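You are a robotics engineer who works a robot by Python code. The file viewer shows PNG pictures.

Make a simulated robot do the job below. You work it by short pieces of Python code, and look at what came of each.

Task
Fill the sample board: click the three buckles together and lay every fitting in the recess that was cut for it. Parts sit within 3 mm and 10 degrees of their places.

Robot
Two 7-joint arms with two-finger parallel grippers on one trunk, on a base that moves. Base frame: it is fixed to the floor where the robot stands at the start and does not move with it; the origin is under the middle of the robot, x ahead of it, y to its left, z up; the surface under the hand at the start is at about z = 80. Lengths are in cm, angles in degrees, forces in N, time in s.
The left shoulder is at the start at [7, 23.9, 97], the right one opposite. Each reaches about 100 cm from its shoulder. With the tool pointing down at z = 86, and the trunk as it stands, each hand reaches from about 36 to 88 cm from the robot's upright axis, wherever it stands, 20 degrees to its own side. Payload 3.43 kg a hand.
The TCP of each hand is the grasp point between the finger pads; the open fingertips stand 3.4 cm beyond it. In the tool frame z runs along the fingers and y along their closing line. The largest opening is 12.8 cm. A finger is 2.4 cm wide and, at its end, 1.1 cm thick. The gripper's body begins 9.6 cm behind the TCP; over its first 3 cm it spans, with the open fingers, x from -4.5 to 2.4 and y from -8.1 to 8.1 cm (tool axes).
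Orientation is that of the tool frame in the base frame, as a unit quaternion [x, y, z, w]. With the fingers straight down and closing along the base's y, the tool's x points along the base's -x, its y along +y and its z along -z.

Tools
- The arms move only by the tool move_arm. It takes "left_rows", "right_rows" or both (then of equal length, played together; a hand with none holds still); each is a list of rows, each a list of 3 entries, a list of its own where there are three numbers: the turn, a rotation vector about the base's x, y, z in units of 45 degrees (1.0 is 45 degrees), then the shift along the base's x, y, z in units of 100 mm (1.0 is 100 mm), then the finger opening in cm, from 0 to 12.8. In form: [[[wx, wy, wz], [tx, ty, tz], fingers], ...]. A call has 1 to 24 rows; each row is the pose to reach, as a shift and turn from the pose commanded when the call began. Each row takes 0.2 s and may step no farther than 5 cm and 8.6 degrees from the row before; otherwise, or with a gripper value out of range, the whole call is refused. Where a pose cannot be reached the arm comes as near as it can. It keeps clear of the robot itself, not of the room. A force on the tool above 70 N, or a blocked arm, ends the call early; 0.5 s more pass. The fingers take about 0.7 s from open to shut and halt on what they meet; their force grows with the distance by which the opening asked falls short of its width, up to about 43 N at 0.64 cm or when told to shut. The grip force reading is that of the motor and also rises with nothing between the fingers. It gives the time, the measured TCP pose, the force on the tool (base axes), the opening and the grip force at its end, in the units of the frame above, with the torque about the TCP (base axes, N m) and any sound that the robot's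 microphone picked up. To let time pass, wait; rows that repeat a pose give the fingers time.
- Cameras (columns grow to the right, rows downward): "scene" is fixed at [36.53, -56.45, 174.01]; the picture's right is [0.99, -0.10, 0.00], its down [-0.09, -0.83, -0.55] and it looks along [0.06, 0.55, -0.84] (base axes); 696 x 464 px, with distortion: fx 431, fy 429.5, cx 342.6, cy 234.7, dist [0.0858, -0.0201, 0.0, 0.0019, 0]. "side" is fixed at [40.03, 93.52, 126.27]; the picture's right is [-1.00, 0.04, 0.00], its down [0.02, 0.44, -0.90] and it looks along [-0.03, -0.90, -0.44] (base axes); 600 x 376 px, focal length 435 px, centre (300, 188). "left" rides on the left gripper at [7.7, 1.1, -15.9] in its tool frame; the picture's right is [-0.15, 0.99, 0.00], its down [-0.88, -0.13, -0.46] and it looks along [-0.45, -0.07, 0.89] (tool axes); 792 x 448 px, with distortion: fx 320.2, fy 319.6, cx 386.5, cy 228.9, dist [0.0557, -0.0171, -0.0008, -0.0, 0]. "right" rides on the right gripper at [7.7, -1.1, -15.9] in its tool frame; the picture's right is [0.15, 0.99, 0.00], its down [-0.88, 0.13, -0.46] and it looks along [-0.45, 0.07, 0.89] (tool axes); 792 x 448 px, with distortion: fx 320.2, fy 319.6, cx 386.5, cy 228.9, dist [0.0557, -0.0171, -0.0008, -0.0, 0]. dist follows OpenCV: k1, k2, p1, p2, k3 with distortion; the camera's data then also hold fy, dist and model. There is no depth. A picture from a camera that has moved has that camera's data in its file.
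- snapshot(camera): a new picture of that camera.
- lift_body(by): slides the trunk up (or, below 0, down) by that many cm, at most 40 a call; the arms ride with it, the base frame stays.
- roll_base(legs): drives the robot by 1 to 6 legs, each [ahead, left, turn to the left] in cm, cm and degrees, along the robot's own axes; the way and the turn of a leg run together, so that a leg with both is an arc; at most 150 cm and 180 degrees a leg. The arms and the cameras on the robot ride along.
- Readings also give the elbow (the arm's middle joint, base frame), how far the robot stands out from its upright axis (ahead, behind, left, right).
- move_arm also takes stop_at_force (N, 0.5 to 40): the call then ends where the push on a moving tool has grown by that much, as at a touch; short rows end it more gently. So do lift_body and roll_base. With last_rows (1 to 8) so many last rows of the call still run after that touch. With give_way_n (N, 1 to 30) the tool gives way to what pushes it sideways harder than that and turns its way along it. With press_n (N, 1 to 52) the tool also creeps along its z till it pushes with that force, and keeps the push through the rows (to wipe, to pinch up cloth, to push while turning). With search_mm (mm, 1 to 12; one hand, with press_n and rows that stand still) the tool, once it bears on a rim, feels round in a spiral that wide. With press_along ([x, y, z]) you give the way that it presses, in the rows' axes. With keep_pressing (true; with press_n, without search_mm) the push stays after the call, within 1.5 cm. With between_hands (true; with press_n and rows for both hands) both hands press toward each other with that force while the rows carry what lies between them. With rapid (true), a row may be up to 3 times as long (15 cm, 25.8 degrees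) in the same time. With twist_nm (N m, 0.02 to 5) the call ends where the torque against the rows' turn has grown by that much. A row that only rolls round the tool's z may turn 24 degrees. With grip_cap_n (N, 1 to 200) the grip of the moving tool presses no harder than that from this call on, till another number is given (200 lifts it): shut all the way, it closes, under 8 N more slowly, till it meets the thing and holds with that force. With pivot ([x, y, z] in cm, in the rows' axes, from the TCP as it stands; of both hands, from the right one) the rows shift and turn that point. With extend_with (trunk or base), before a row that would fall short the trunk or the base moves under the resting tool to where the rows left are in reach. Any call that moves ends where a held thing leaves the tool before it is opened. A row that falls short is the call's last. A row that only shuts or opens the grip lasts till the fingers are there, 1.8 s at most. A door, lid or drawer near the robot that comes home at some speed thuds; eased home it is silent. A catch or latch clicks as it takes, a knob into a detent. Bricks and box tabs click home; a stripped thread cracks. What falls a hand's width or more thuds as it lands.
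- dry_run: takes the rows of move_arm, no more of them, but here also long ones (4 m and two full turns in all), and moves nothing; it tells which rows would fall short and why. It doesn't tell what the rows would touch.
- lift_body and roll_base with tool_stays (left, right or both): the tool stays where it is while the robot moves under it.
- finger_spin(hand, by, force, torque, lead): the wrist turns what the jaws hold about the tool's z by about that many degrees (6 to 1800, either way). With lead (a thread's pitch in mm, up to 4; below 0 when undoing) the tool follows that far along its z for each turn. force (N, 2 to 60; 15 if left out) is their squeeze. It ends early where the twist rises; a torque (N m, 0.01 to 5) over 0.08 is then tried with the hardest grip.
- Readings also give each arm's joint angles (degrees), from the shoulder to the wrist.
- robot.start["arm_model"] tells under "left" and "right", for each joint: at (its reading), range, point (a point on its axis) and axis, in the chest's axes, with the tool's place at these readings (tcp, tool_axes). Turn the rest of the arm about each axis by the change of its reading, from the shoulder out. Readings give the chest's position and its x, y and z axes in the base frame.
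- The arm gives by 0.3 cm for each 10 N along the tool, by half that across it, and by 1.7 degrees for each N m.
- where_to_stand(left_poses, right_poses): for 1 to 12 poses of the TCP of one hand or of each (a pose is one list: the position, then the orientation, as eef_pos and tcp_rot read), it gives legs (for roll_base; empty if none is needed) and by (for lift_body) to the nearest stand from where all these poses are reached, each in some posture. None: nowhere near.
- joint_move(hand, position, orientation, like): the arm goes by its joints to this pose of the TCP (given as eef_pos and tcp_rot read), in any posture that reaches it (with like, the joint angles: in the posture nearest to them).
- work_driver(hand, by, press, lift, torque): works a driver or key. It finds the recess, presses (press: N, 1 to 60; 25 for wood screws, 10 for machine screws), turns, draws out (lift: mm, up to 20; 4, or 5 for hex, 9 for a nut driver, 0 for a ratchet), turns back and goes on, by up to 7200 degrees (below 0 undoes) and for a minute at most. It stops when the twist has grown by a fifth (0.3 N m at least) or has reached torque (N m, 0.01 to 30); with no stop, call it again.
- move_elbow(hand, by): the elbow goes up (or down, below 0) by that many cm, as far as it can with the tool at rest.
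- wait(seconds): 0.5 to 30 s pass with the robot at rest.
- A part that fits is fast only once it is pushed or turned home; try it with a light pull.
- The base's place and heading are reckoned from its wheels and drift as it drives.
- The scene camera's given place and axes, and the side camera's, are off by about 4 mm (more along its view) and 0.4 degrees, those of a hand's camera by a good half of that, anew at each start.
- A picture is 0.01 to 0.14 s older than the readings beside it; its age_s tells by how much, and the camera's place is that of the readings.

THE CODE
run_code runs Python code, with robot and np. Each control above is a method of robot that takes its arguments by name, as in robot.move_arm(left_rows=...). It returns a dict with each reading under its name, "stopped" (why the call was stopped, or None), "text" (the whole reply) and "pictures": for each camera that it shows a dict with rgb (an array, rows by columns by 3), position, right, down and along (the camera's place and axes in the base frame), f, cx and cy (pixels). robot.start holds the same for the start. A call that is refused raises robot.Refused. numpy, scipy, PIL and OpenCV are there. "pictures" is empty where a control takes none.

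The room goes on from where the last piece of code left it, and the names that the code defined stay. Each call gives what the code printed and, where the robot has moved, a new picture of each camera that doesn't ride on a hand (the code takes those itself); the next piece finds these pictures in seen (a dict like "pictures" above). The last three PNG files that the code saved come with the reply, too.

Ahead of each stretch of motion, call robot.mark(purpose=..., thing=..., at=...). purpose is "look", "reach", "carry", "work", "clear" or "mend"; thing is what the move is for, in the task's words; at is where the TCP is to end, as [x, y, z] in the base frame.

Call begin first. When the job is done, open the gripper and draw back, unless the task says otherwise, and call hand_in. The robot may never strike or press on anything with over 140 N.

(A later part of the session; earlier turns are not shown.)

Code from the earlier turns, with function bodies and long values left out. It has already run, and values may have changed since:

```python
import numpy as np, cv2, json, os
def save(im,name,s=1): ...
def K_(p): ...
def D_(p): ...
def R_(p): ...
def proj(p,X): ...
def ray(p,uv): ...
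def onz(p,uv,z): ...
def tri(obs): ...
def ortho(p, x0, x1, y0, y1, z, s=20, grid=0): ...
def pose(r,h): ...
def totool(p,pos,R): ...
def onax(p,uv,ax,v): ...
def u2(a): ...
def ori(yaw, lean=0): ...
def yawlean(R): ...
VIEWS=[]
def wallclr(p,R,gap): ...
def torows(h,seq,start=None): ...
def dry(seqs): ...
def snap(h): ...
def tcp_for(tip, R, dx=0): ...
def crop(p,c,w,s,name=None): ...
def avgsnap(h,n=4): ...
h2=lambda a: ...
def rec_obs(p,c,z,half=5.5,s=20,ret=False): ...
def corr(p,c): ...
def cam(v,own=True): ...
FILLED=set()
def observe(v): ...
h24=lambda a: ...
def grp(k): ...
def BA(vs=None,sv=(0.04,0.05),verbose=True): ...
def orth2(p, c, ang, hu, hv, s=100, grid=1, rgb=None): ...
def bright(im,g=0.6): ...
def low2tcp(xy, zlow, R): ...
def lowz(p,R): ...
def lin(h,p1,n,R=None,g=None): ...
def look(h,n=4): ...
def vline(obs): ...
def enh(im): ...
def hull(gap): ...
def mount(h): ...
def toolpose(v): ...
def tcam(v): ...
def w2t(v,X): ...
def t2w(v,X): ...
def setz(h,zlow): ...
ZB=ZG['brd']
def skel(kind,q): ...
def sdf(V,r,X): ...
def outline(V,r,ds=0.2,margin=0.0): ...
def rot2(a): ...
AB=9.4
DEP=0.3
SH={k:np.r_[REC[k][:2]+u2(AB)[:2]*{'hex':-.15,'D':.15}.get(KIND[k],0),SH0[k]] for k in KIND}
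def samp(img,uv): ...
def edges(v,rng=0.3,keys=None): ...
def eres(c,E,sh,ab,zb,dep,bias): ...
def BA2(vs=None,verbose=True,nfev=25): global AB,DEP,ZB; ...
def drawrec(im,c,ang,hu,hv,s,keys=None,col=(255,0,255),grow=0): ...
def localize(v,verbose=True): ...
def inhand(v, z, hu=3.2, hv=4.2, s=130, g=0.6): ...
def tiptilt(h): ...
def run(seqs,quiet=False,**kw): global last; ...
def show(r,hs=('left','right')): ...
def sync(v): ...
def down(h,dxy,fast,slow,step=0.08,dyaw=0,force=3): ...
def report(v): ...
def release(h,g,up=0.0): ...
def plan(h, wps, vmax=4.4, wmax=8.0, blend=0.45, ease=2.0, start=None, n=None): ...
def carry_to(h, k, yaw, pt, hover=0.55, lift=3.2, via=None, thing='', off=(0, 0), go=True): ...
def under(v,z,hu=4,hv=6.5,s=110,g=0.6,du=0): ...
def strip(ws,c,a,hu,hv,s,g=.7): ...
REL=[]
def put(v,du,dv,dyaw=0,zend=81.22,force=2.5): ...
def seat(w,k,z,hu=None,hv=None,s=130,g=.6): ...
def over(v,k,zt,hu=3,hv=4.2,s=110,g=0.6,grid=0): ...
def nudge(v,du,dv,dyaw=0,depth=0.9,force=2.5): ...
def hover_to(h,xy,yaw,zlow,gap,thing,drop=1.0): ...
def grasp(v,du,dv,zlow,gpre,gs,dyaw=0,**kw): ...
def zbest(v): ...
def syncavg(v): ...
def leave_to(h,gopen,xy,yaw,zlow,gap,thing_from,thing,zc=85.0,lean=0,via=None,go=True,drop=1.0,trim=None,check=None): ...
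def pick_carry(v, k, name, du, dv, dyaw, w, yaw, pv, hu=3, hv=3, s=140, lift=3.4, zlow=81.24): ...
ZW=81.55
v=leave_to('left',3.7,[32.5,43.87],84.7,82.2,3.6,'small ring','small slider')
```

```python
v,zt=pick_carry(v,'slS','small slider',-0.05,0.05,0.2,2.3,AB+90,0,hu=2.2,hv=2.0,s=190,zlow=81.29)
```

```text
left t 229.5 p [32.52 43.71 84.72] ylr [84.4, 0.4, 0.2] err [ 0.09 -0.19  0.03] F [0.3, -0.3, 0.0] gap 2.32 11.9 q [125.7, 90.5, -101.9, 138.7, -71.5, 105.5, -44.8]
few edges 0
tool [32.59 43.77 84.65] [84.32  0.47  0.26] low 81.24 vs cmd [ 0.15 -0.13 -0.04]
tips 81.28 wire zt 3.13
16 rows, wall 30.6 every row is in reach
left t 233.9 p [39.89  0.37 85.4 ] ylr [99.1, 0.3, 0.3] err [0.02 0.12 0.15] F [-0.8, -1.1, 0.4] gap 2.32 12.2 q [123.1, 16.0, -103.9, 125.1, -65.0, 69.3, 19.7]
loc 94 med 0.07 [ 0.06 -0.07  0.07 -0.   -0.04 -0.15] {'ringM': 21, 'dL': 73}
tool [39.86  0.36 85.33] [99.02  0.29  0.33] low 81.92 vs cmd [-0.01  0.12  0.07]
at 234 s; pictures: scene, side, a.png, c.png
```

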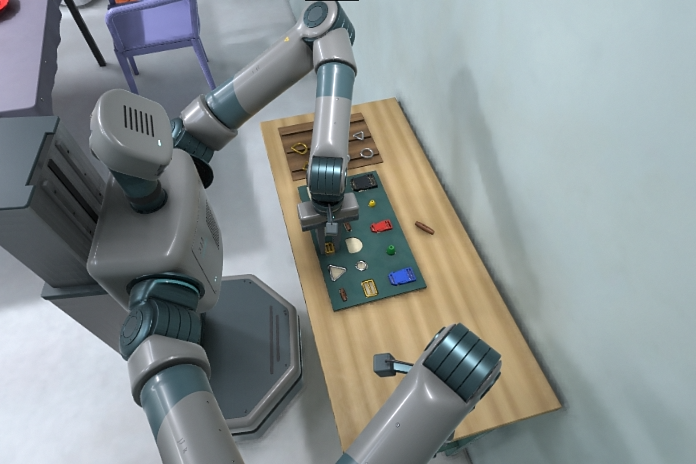

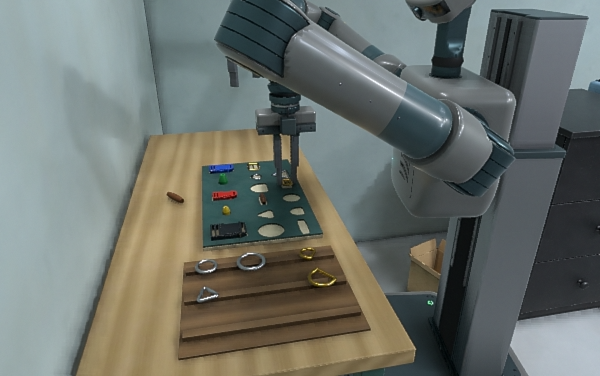

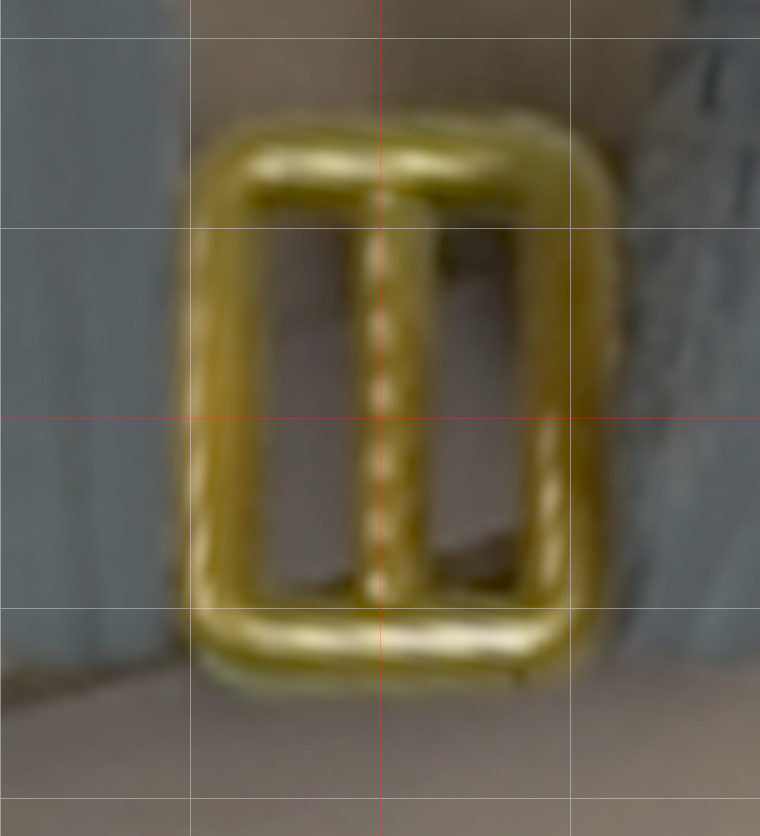

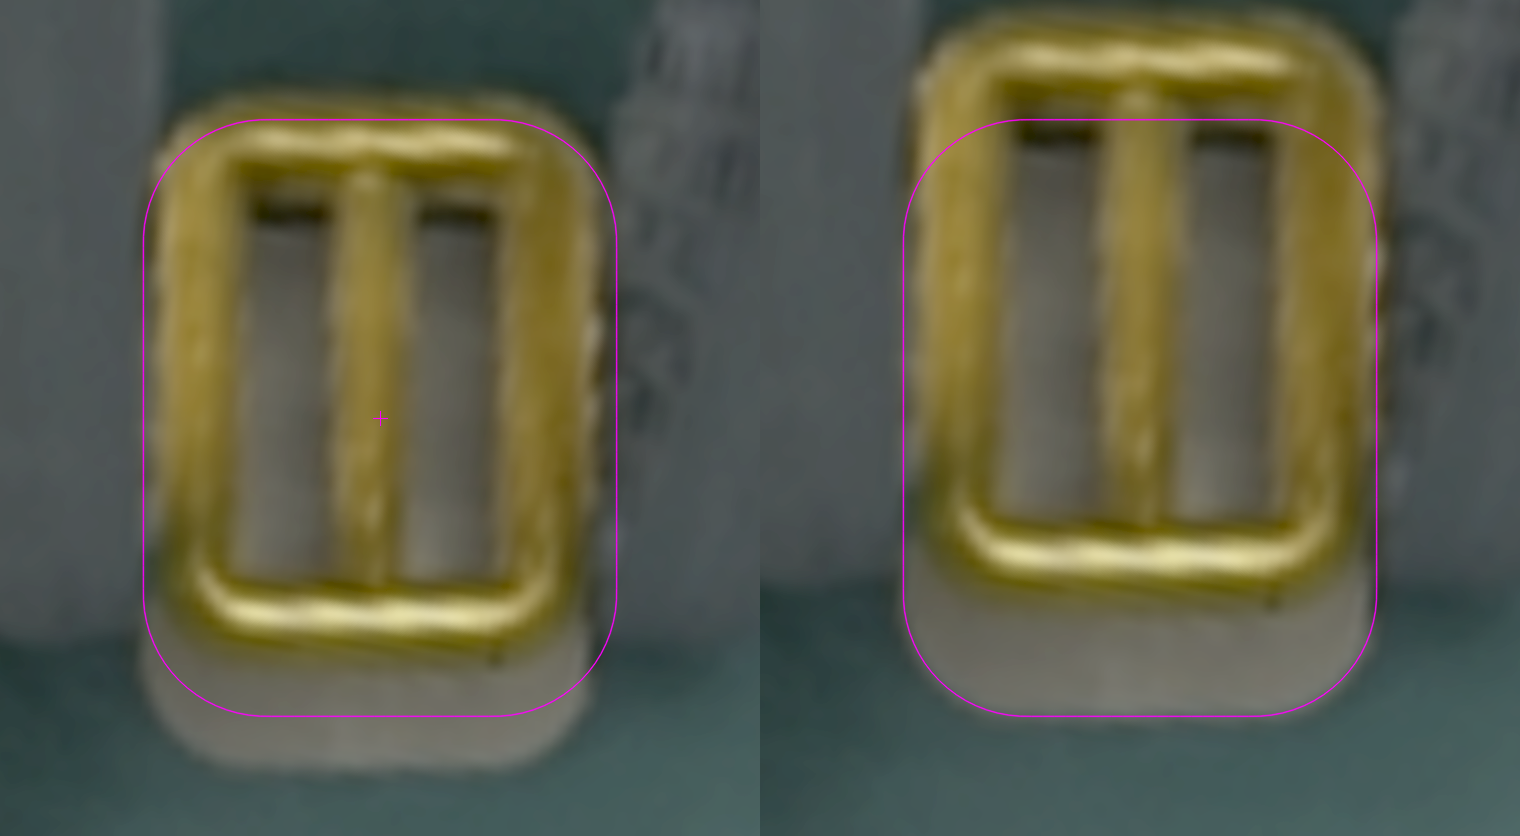

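```python
v=put(v,-0.19,-0.03,dyaw=0.5)
save(np.hstack([over(v,'slS',3.13,2.2,2,190),seat(v,'slS',ZB,2.2,2,190)]),'a.png')
```

```text
left t 236.5 p [3.992e+01 8.000e-02 8.471e+01] ylr [99.7, 0.1, 0.3] err [ 0.  -0.1  0. ] F [-0.2, -1.2, 0.4] gap 2.32 12.3 q [122.5, 15.3, -104.3, 125.1, -65.8, 68.8, 20.8]
   ['stopped in row 10 (left hand): the force on the tool changed by as muc']
loc 87 med 0.07 [ 0.18  0.09  0.08  0.   -0.04 -0.12] {'ringM': 15, 'dL': 72}
tool [3.984e+01 8.000e-02 8.464e+01] [99.58  0.12  0.37] low 81.23 vs cmd [-0.08 -0.11 -0.07]
at 236 s; pictures: scene, side, a.png
```

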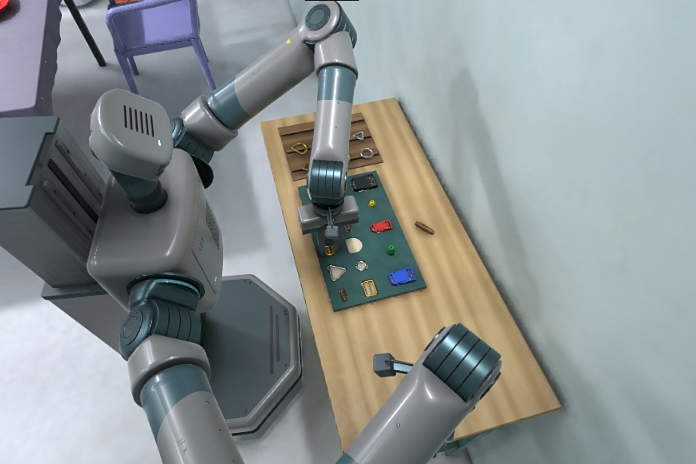

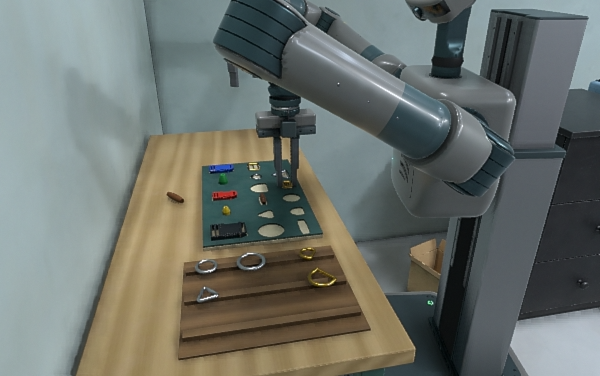

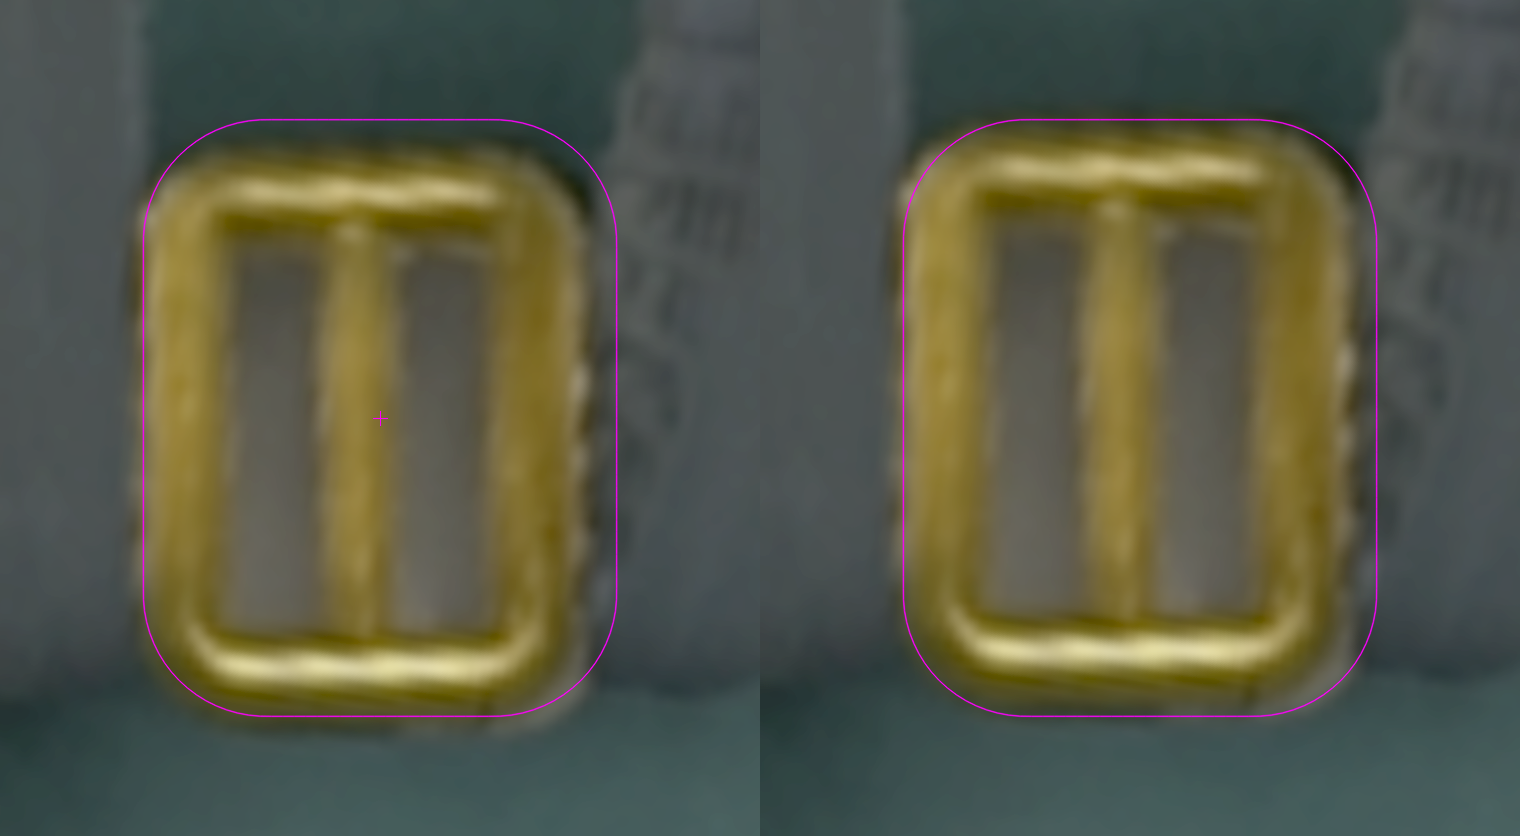

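```python
print([k for k in SH if k not in FILLED])
for k in SH: print(k, np.round(SH[k]['xy'],2) if isinstance(SH[k],dict) else SH[k])
save(np.hstack([seat(v,'ringM',ZB,3,3,120),seat(v,'dL',ZB,3,3,120)]),'b.png')
save(v['rgb'],'c.png')
```

```text
['ringL', 'ringM', 'slS', 'triS', 'dL', 'dS', 'togL']
blackB [51.40322688 21.02779801  6.9626459   4.72799195  1.09371869  3.46762281]
redB [53.975273    5.87920336  5.51348102  2.8420123   1.09814609  1.58544384]
blueB [56.53684428 -9.26272464  6.12999698  3.63222346  1.06953777  2.38313561]
yellow [52.68981781 13.44893904  0.85701327]
green [55.25138221 -1.69240002  1.15508726]
ringL [43.17551092 20.27535588  2.56900685]
ringM [38.90104065  6.57402941  1.9672611 ]
ringS [47.44296362 -4.95943402  1.46432541]
slL [ 48.50890329 -11.26796296   3.20940769   4.53257387   0.65845564]
slS [39.96622533  0.26584597  2.49097988  3.14007169  0.64395386]
triL [41.03558812 -6.04355384  3.02401739  3.49935533  0.71459248]
triS [44.23998444 13.96843732  1.85347679  2.1483701   0.68741283]
dL [46.48061352  1.36616171  3.93168024  4.73850907  0.66927336]
dS [37.87004809 12.8879994   2.90550497  3.34768892  0.67407858]
togL [36.76573517 19.17191578  5.53814073  1.71585147  1.2948369   2.35135853]
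togM [45.30480382  7.66088901  4.38489681  1.50242168  1.13835973  1.74588889]
togS [ 42.10599195 -12.34910558   3.37969899   1.31422682   1.02036696
   1.26983637]
Traceback (most recent call last):
  File "code76", line 4, in <module>
    save(v['rgb'],'c.png')
         ~^^^^^^^
KeyError: 'rgb'
at 236 s; pictures: b.png
```

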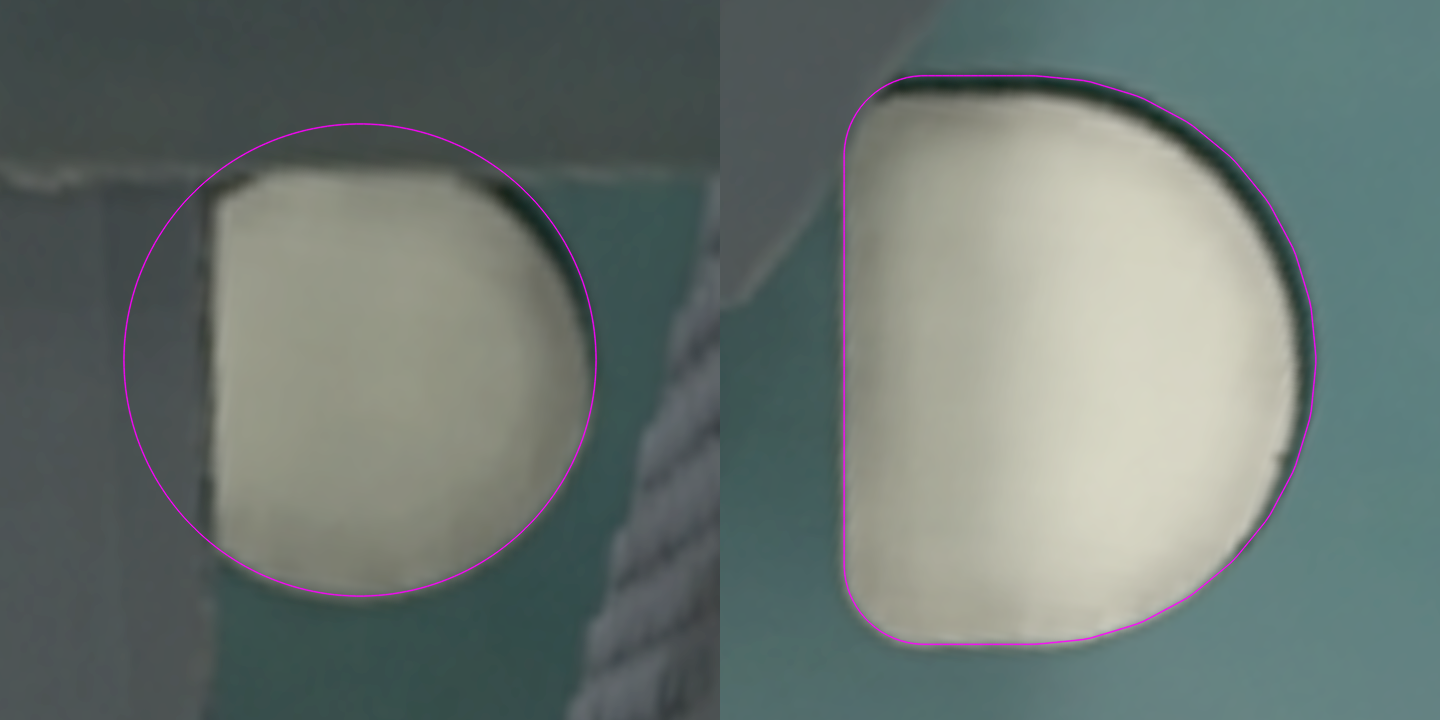

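```python
FILLED.add('slS')
for w in VIEWS: w['early']=True
v=leave_to('left',3.3,(34.84,36.4),138.6,82.2,5.0,'small slider','large D-ring')
save(seat(REL[-1],'slS',ZB-DEP+.28,2.4,2.4,170),'a.png')
save(under(v,ZW,3.5,3.5,130),'b.png')
```

```text
15 rows, wall 27.4 every row is in reach
left t 241.0 p [34.77 36.58 85.46] ylr [138.1, 0.4, 0.3] err [-0.07  0.18 -0.14] F [0.1, -0.9, -0.1] gap 4.96 0.1 q [135.8, 77.3, -114.7, 141.2, -68.3, 94.8, 20.7]
few edges 0
tool [34.94 36.52 85.54] [138.03   0.38   0.25] low 82.13 vs cmd [ 0.1   0.12 -0.06]
zbest 82.13
at 241 s; pictures: scene, side, a.png, b.png
```

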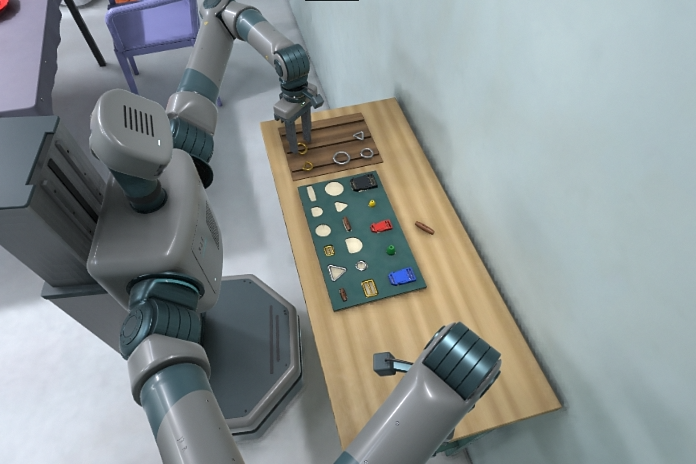

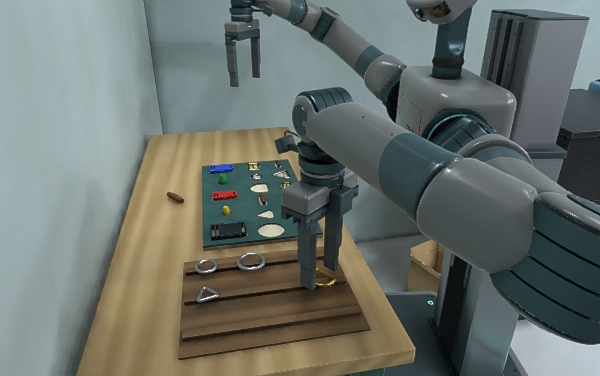

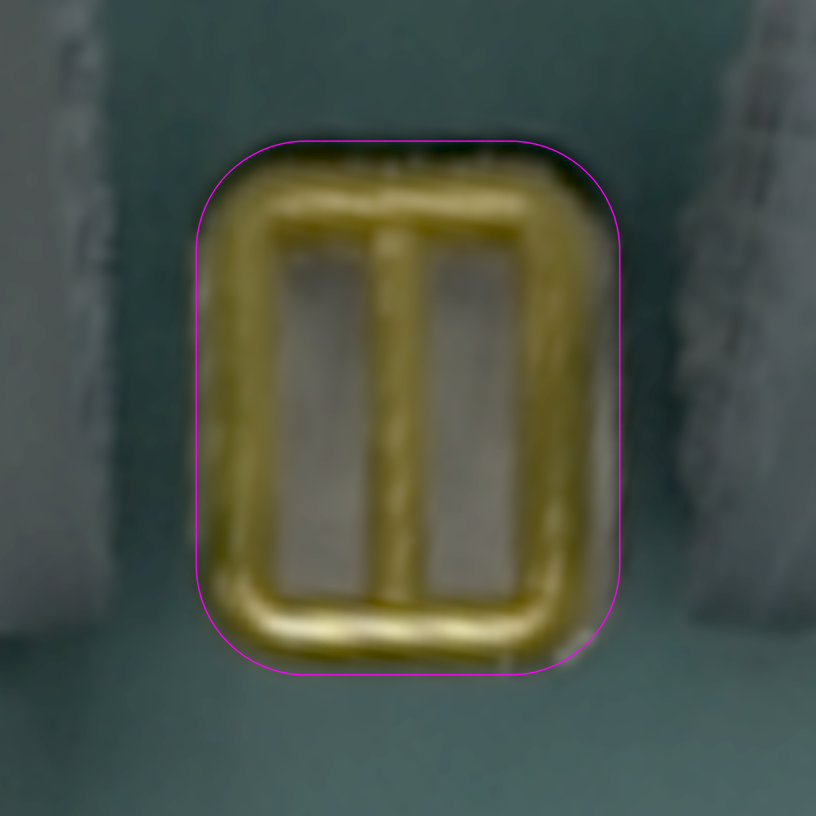

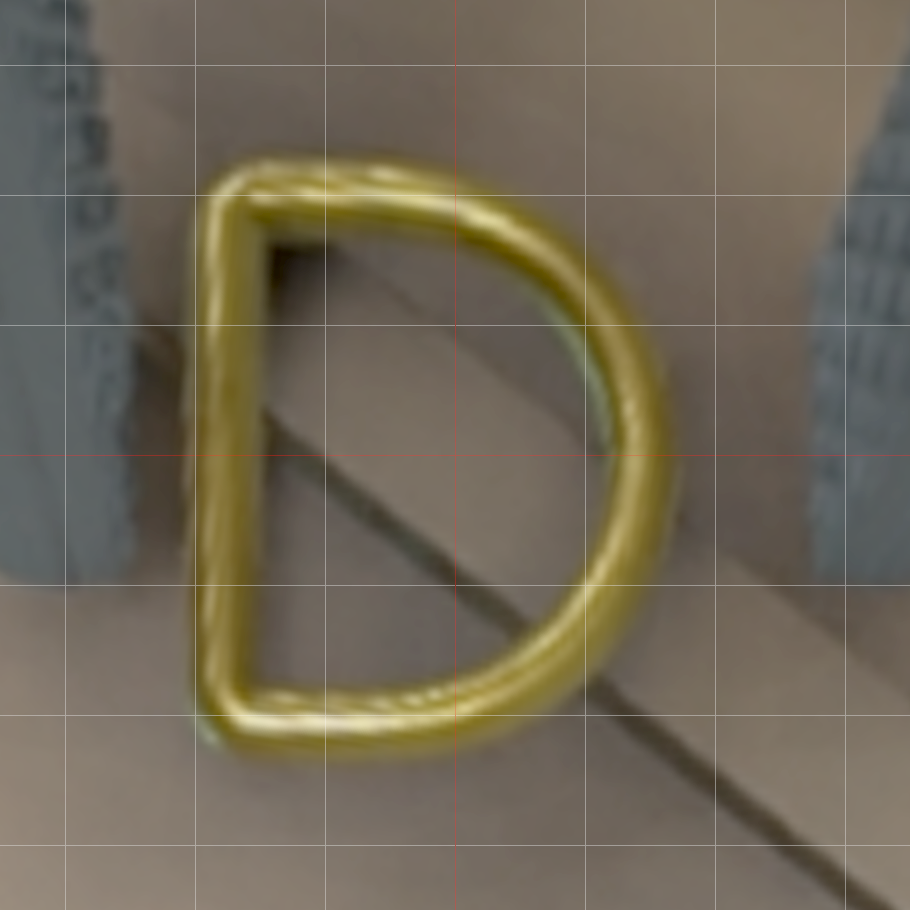

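```python
v,zt=pick_carry(v,'dL','large D-ring',-0.03,0.24,0,3.72,AB+90,0,hu=3,hv=3,s=140,zlow=81.29)
print(zt)
```

```text
left t 243.2 p [34.73 36.25 84.69] ylr [137.9, 0.1, 0.6] err [-0.08 -0.07 -0.  ] F [-0.1, -1.1, 0.9] gap 3.7 12.9 q [136.1, 76.8, -117.0, 141.9, -69.4, 93.2, 21.2]
few edges 0
tool [34.76 36.08 84.61] [1.3794e+02 1.3000e-01 4.7000e-01] low 81.21 vs cmd [-0.05 -0.24 -0.08]
tips 81.26 wire zt 3.11
15 rows, wall 24.3 every row is in reach
left t 246.7 p [46.37  1.27 85.17] ylr [98.9, 0.5, 0.2] err [-0.01 -0.08 -0.07] F [-0.3, 0.5, -0.3] gap 3.7 12.2 q [119.6, 18.2, -105.2, 116.4, -66.3, 73.3, 10.0]
loc 35 med 0.05 [ 0.11  0.1   0.05  0.01 -0.01 -0.01] {'ringM': 29, 'dL': 6}
tool [46.3   1.33 85.21] [99.01  0.34  0.29] low 81.80 vs cmd [-0.08 -0.02 -0.03]
3.111458321900784
at 247 s; pictures: scene, side, a.png, c.png
```

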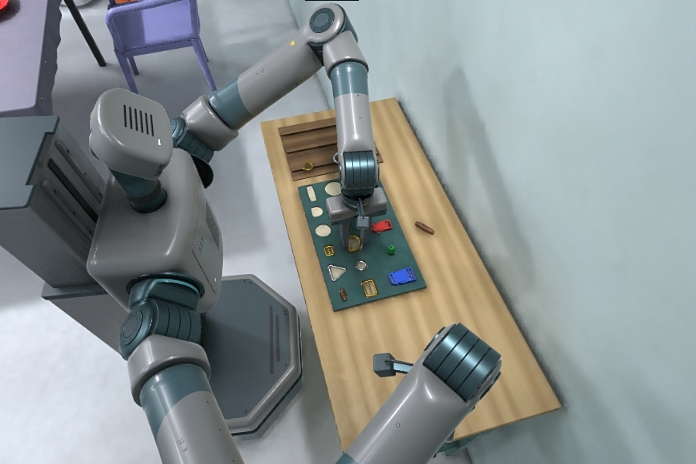

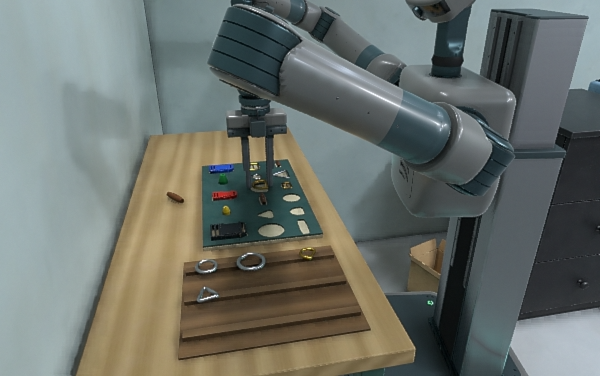

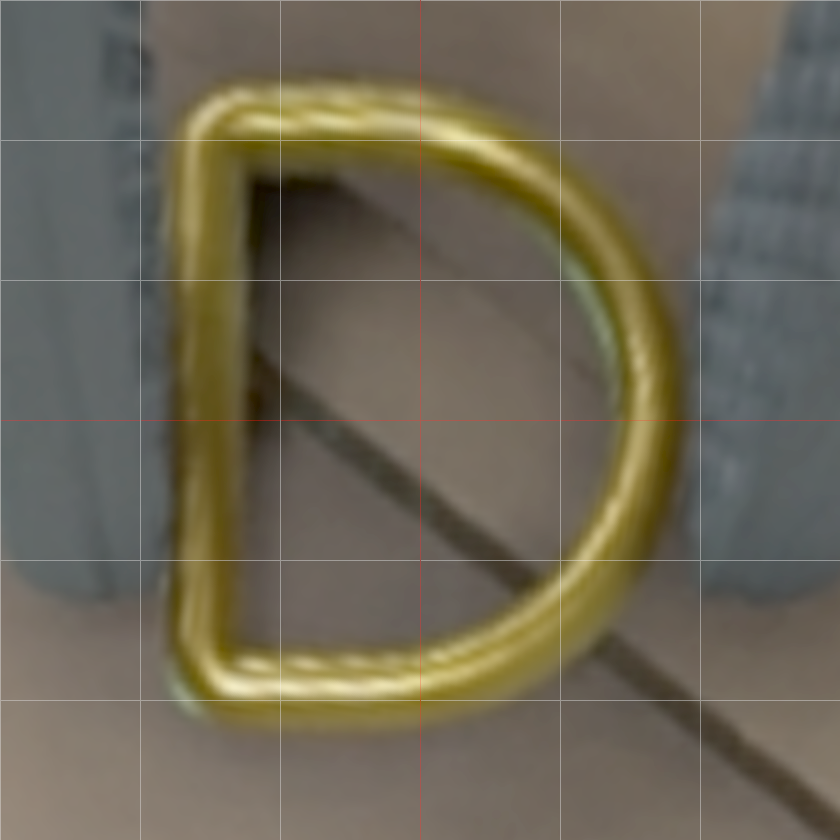

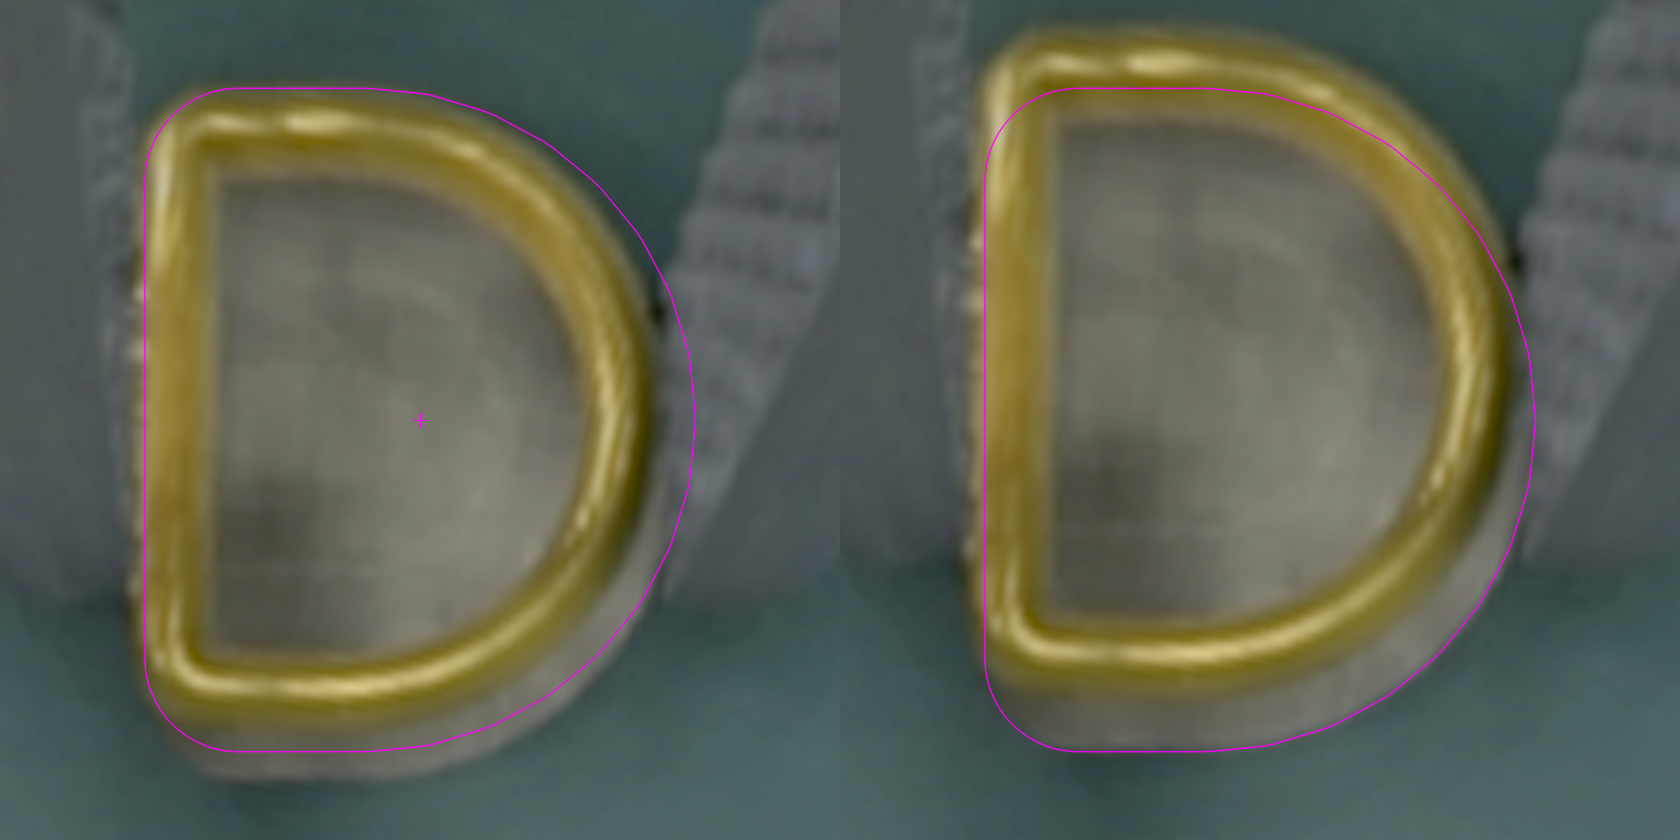

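```python
v=put(v,-0.05,-0.18,dyaw=0.6)
save(np.hstack([over(v,'dL',zt,3,3,140),seat(v,'dL',ZB,3,3,140)]),'a.png')
```

```text
left t 249.4 p [46.71  1.15 84.65] ylr [99.8, 0.2, 0.3] err [ 0.23 -0.16  0.  ] F [0.1, 0.1, -0.3] gap 3.7 12.2 q [119.1, 17.9, -105.6, 116.2, -66.9, 73.1, 10.9]
   ['stopped in row 11 (left hand): the force on the tool changed by as muc']
loc 26 med 0.05 [ 0.07  0.07 -0.    0.01 -0.01 -0.  ] {'ringM': 26}
tool [46.52  1.18 84.68] [99.79  0.3   0.32] low 81.28 vs cmd [ 0.03 -0.12  0.03]
at 249 s; pictures: scene, side, a.png
```

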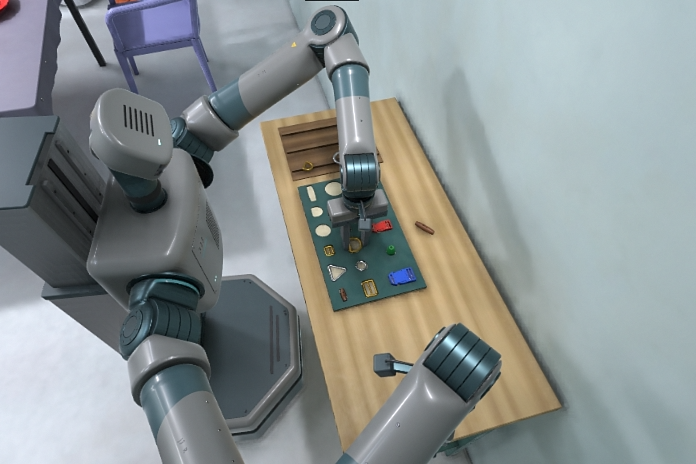

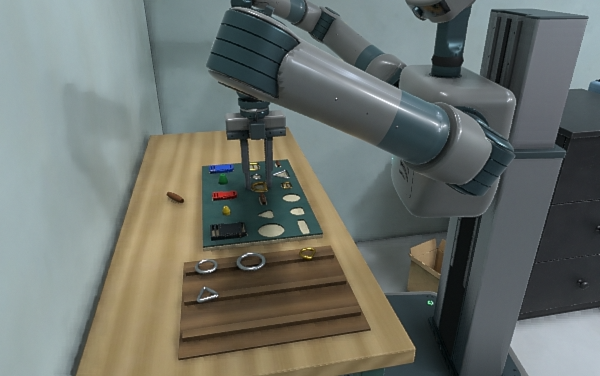

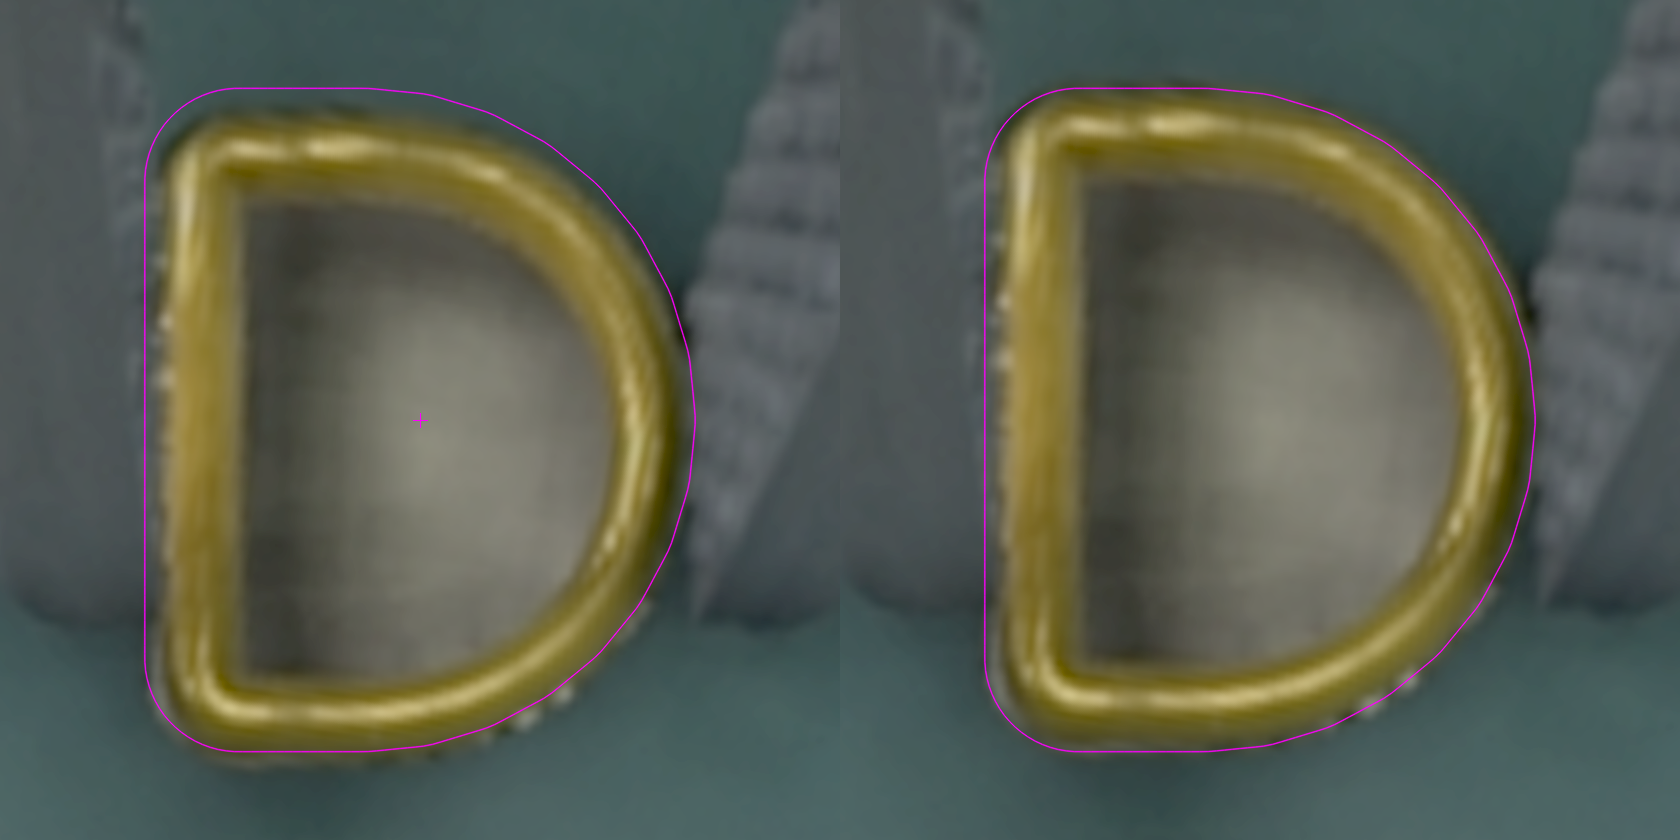

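```python
FILLED.add('dL')
for w in VIEWS: w['early']=True
v=leave_to('left',4.6,(54.1,32.2),99.6,82.2,5.0,'large D-ring','middle ring')
save(seat(REL[-1],'dL',ZB-DEP+.28,3,3,140),'a.png')
save(under(v,ZW,3.5,4.5,120),'b.png')
```

```text
14 rows, wall 11.6 every row is in reach
left t 254.4 p [54.13 32.34 85.31] ylr [99.1, 0.3, 0.7] err [ 0.03  0.14 -0.29] F [0.1, 0.4, -0.2] gap 5.04 0.0 q [119.0, 55.2, -110.3, 111.0, -73.1, 87.9, -28.2]
loc 18 med 0.07 [ 0.07  0.03 -0.01  0.   -0.01 -0.01] {'ringL': 18}
tool [54.21 32.36 85.43] [99.25  0.25  0.55] low 82.03 vs cmd [ 0.11  0.16 -0.17]
zbest 82.04
at 254 s; pictures: scene, side, a.png, b.png
```

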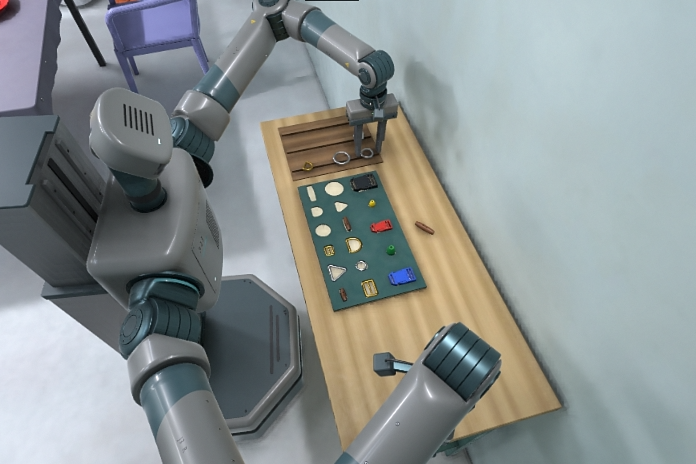

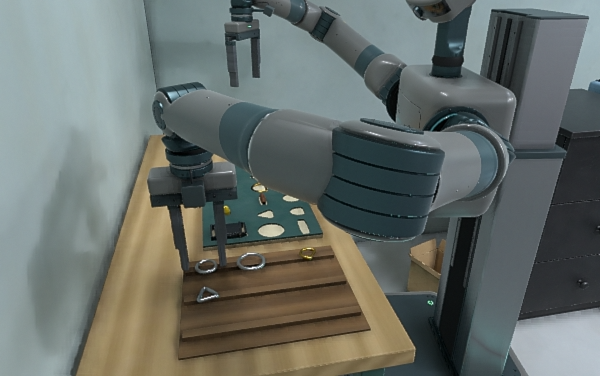

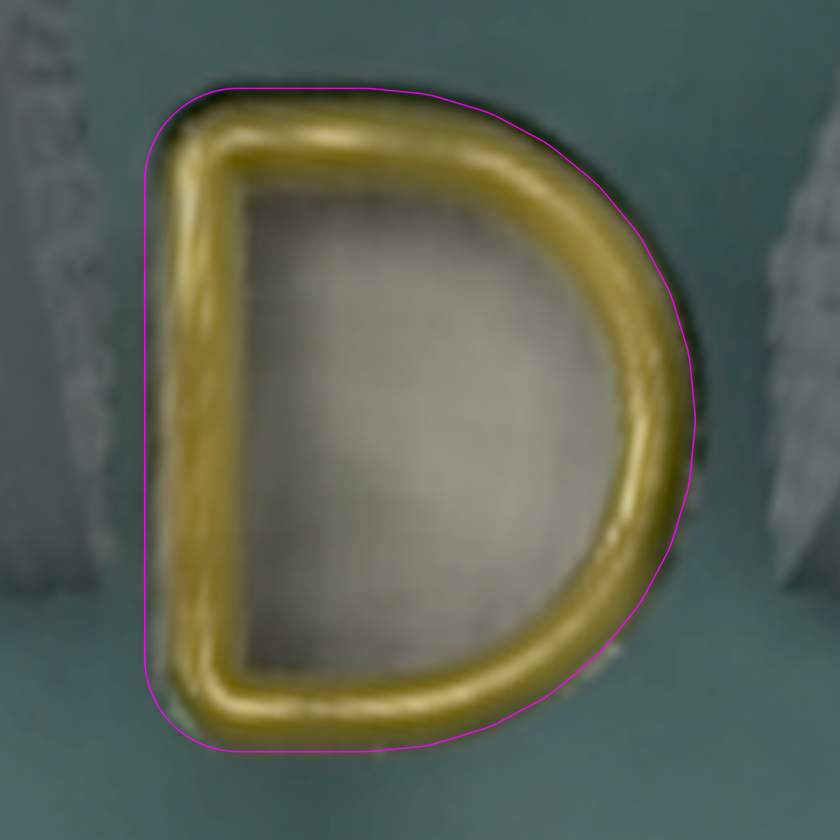

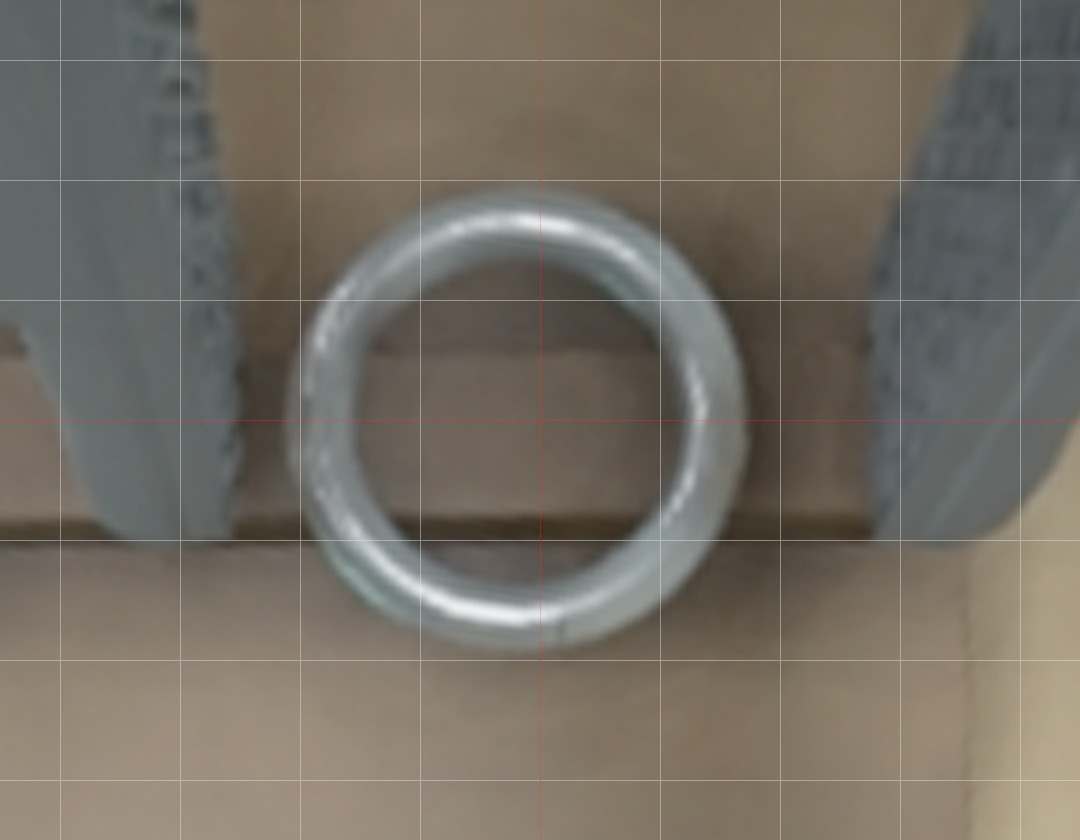

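```python
v,zt=pick_carry(v,'ringM','middle ring',0.0,0.29,0,3.76,AB+90,0,hu=2.6,hv=2.6,s=160,zlow=81.30)
print(zt)
```

```text
left t 256.7 p [54.02 32.32 84.67] ylr [99.1, 0.2, 0.6] err [ 0.09  0.   -0.03] F [-0.4, 0.4, 0.1] gap 3.71 12.8 q [118.5, 55.6, -110.4, 112.0, -73.7, 87.4, -27.5]
loc 18 med 0.08 [ 0.11  0.08  0.01  0.01 -0.01 -0.01] {'ringL': 18}
tool [53.89 32.33 84.86] [99.3   0.18  0.48] low 81.46 vs cmd [-0.04  0.01  0.16]
tips 81.34 wire zt 3.19
13 rows, wall 11.8 every row is in reach
left t 259.7 p [38.77  6.36 85.4 ] ylr [99.2, 0.2, 0.6] err [-0.03 -0.2   0.08] F [0.7, -0.6, 0.5] gap 3.71 12.9 q [123.5, 24.8, -104.3, 132.2, -65.9, 70.8, 18.7]
loc 36 med 0.07 [ 0.22  0.02  0.07  0.01 -0.02 -0.01] {'ringM': 4, 'dS': 32}
tool [38.68  6.52 85.42] [99.27  0.13  0.48] low 82.02 vs cmd [-0.12 -0.04  0.1 ]
3.192387690676867
at 260 s; pictures: scene, side, a.png, c.png
```

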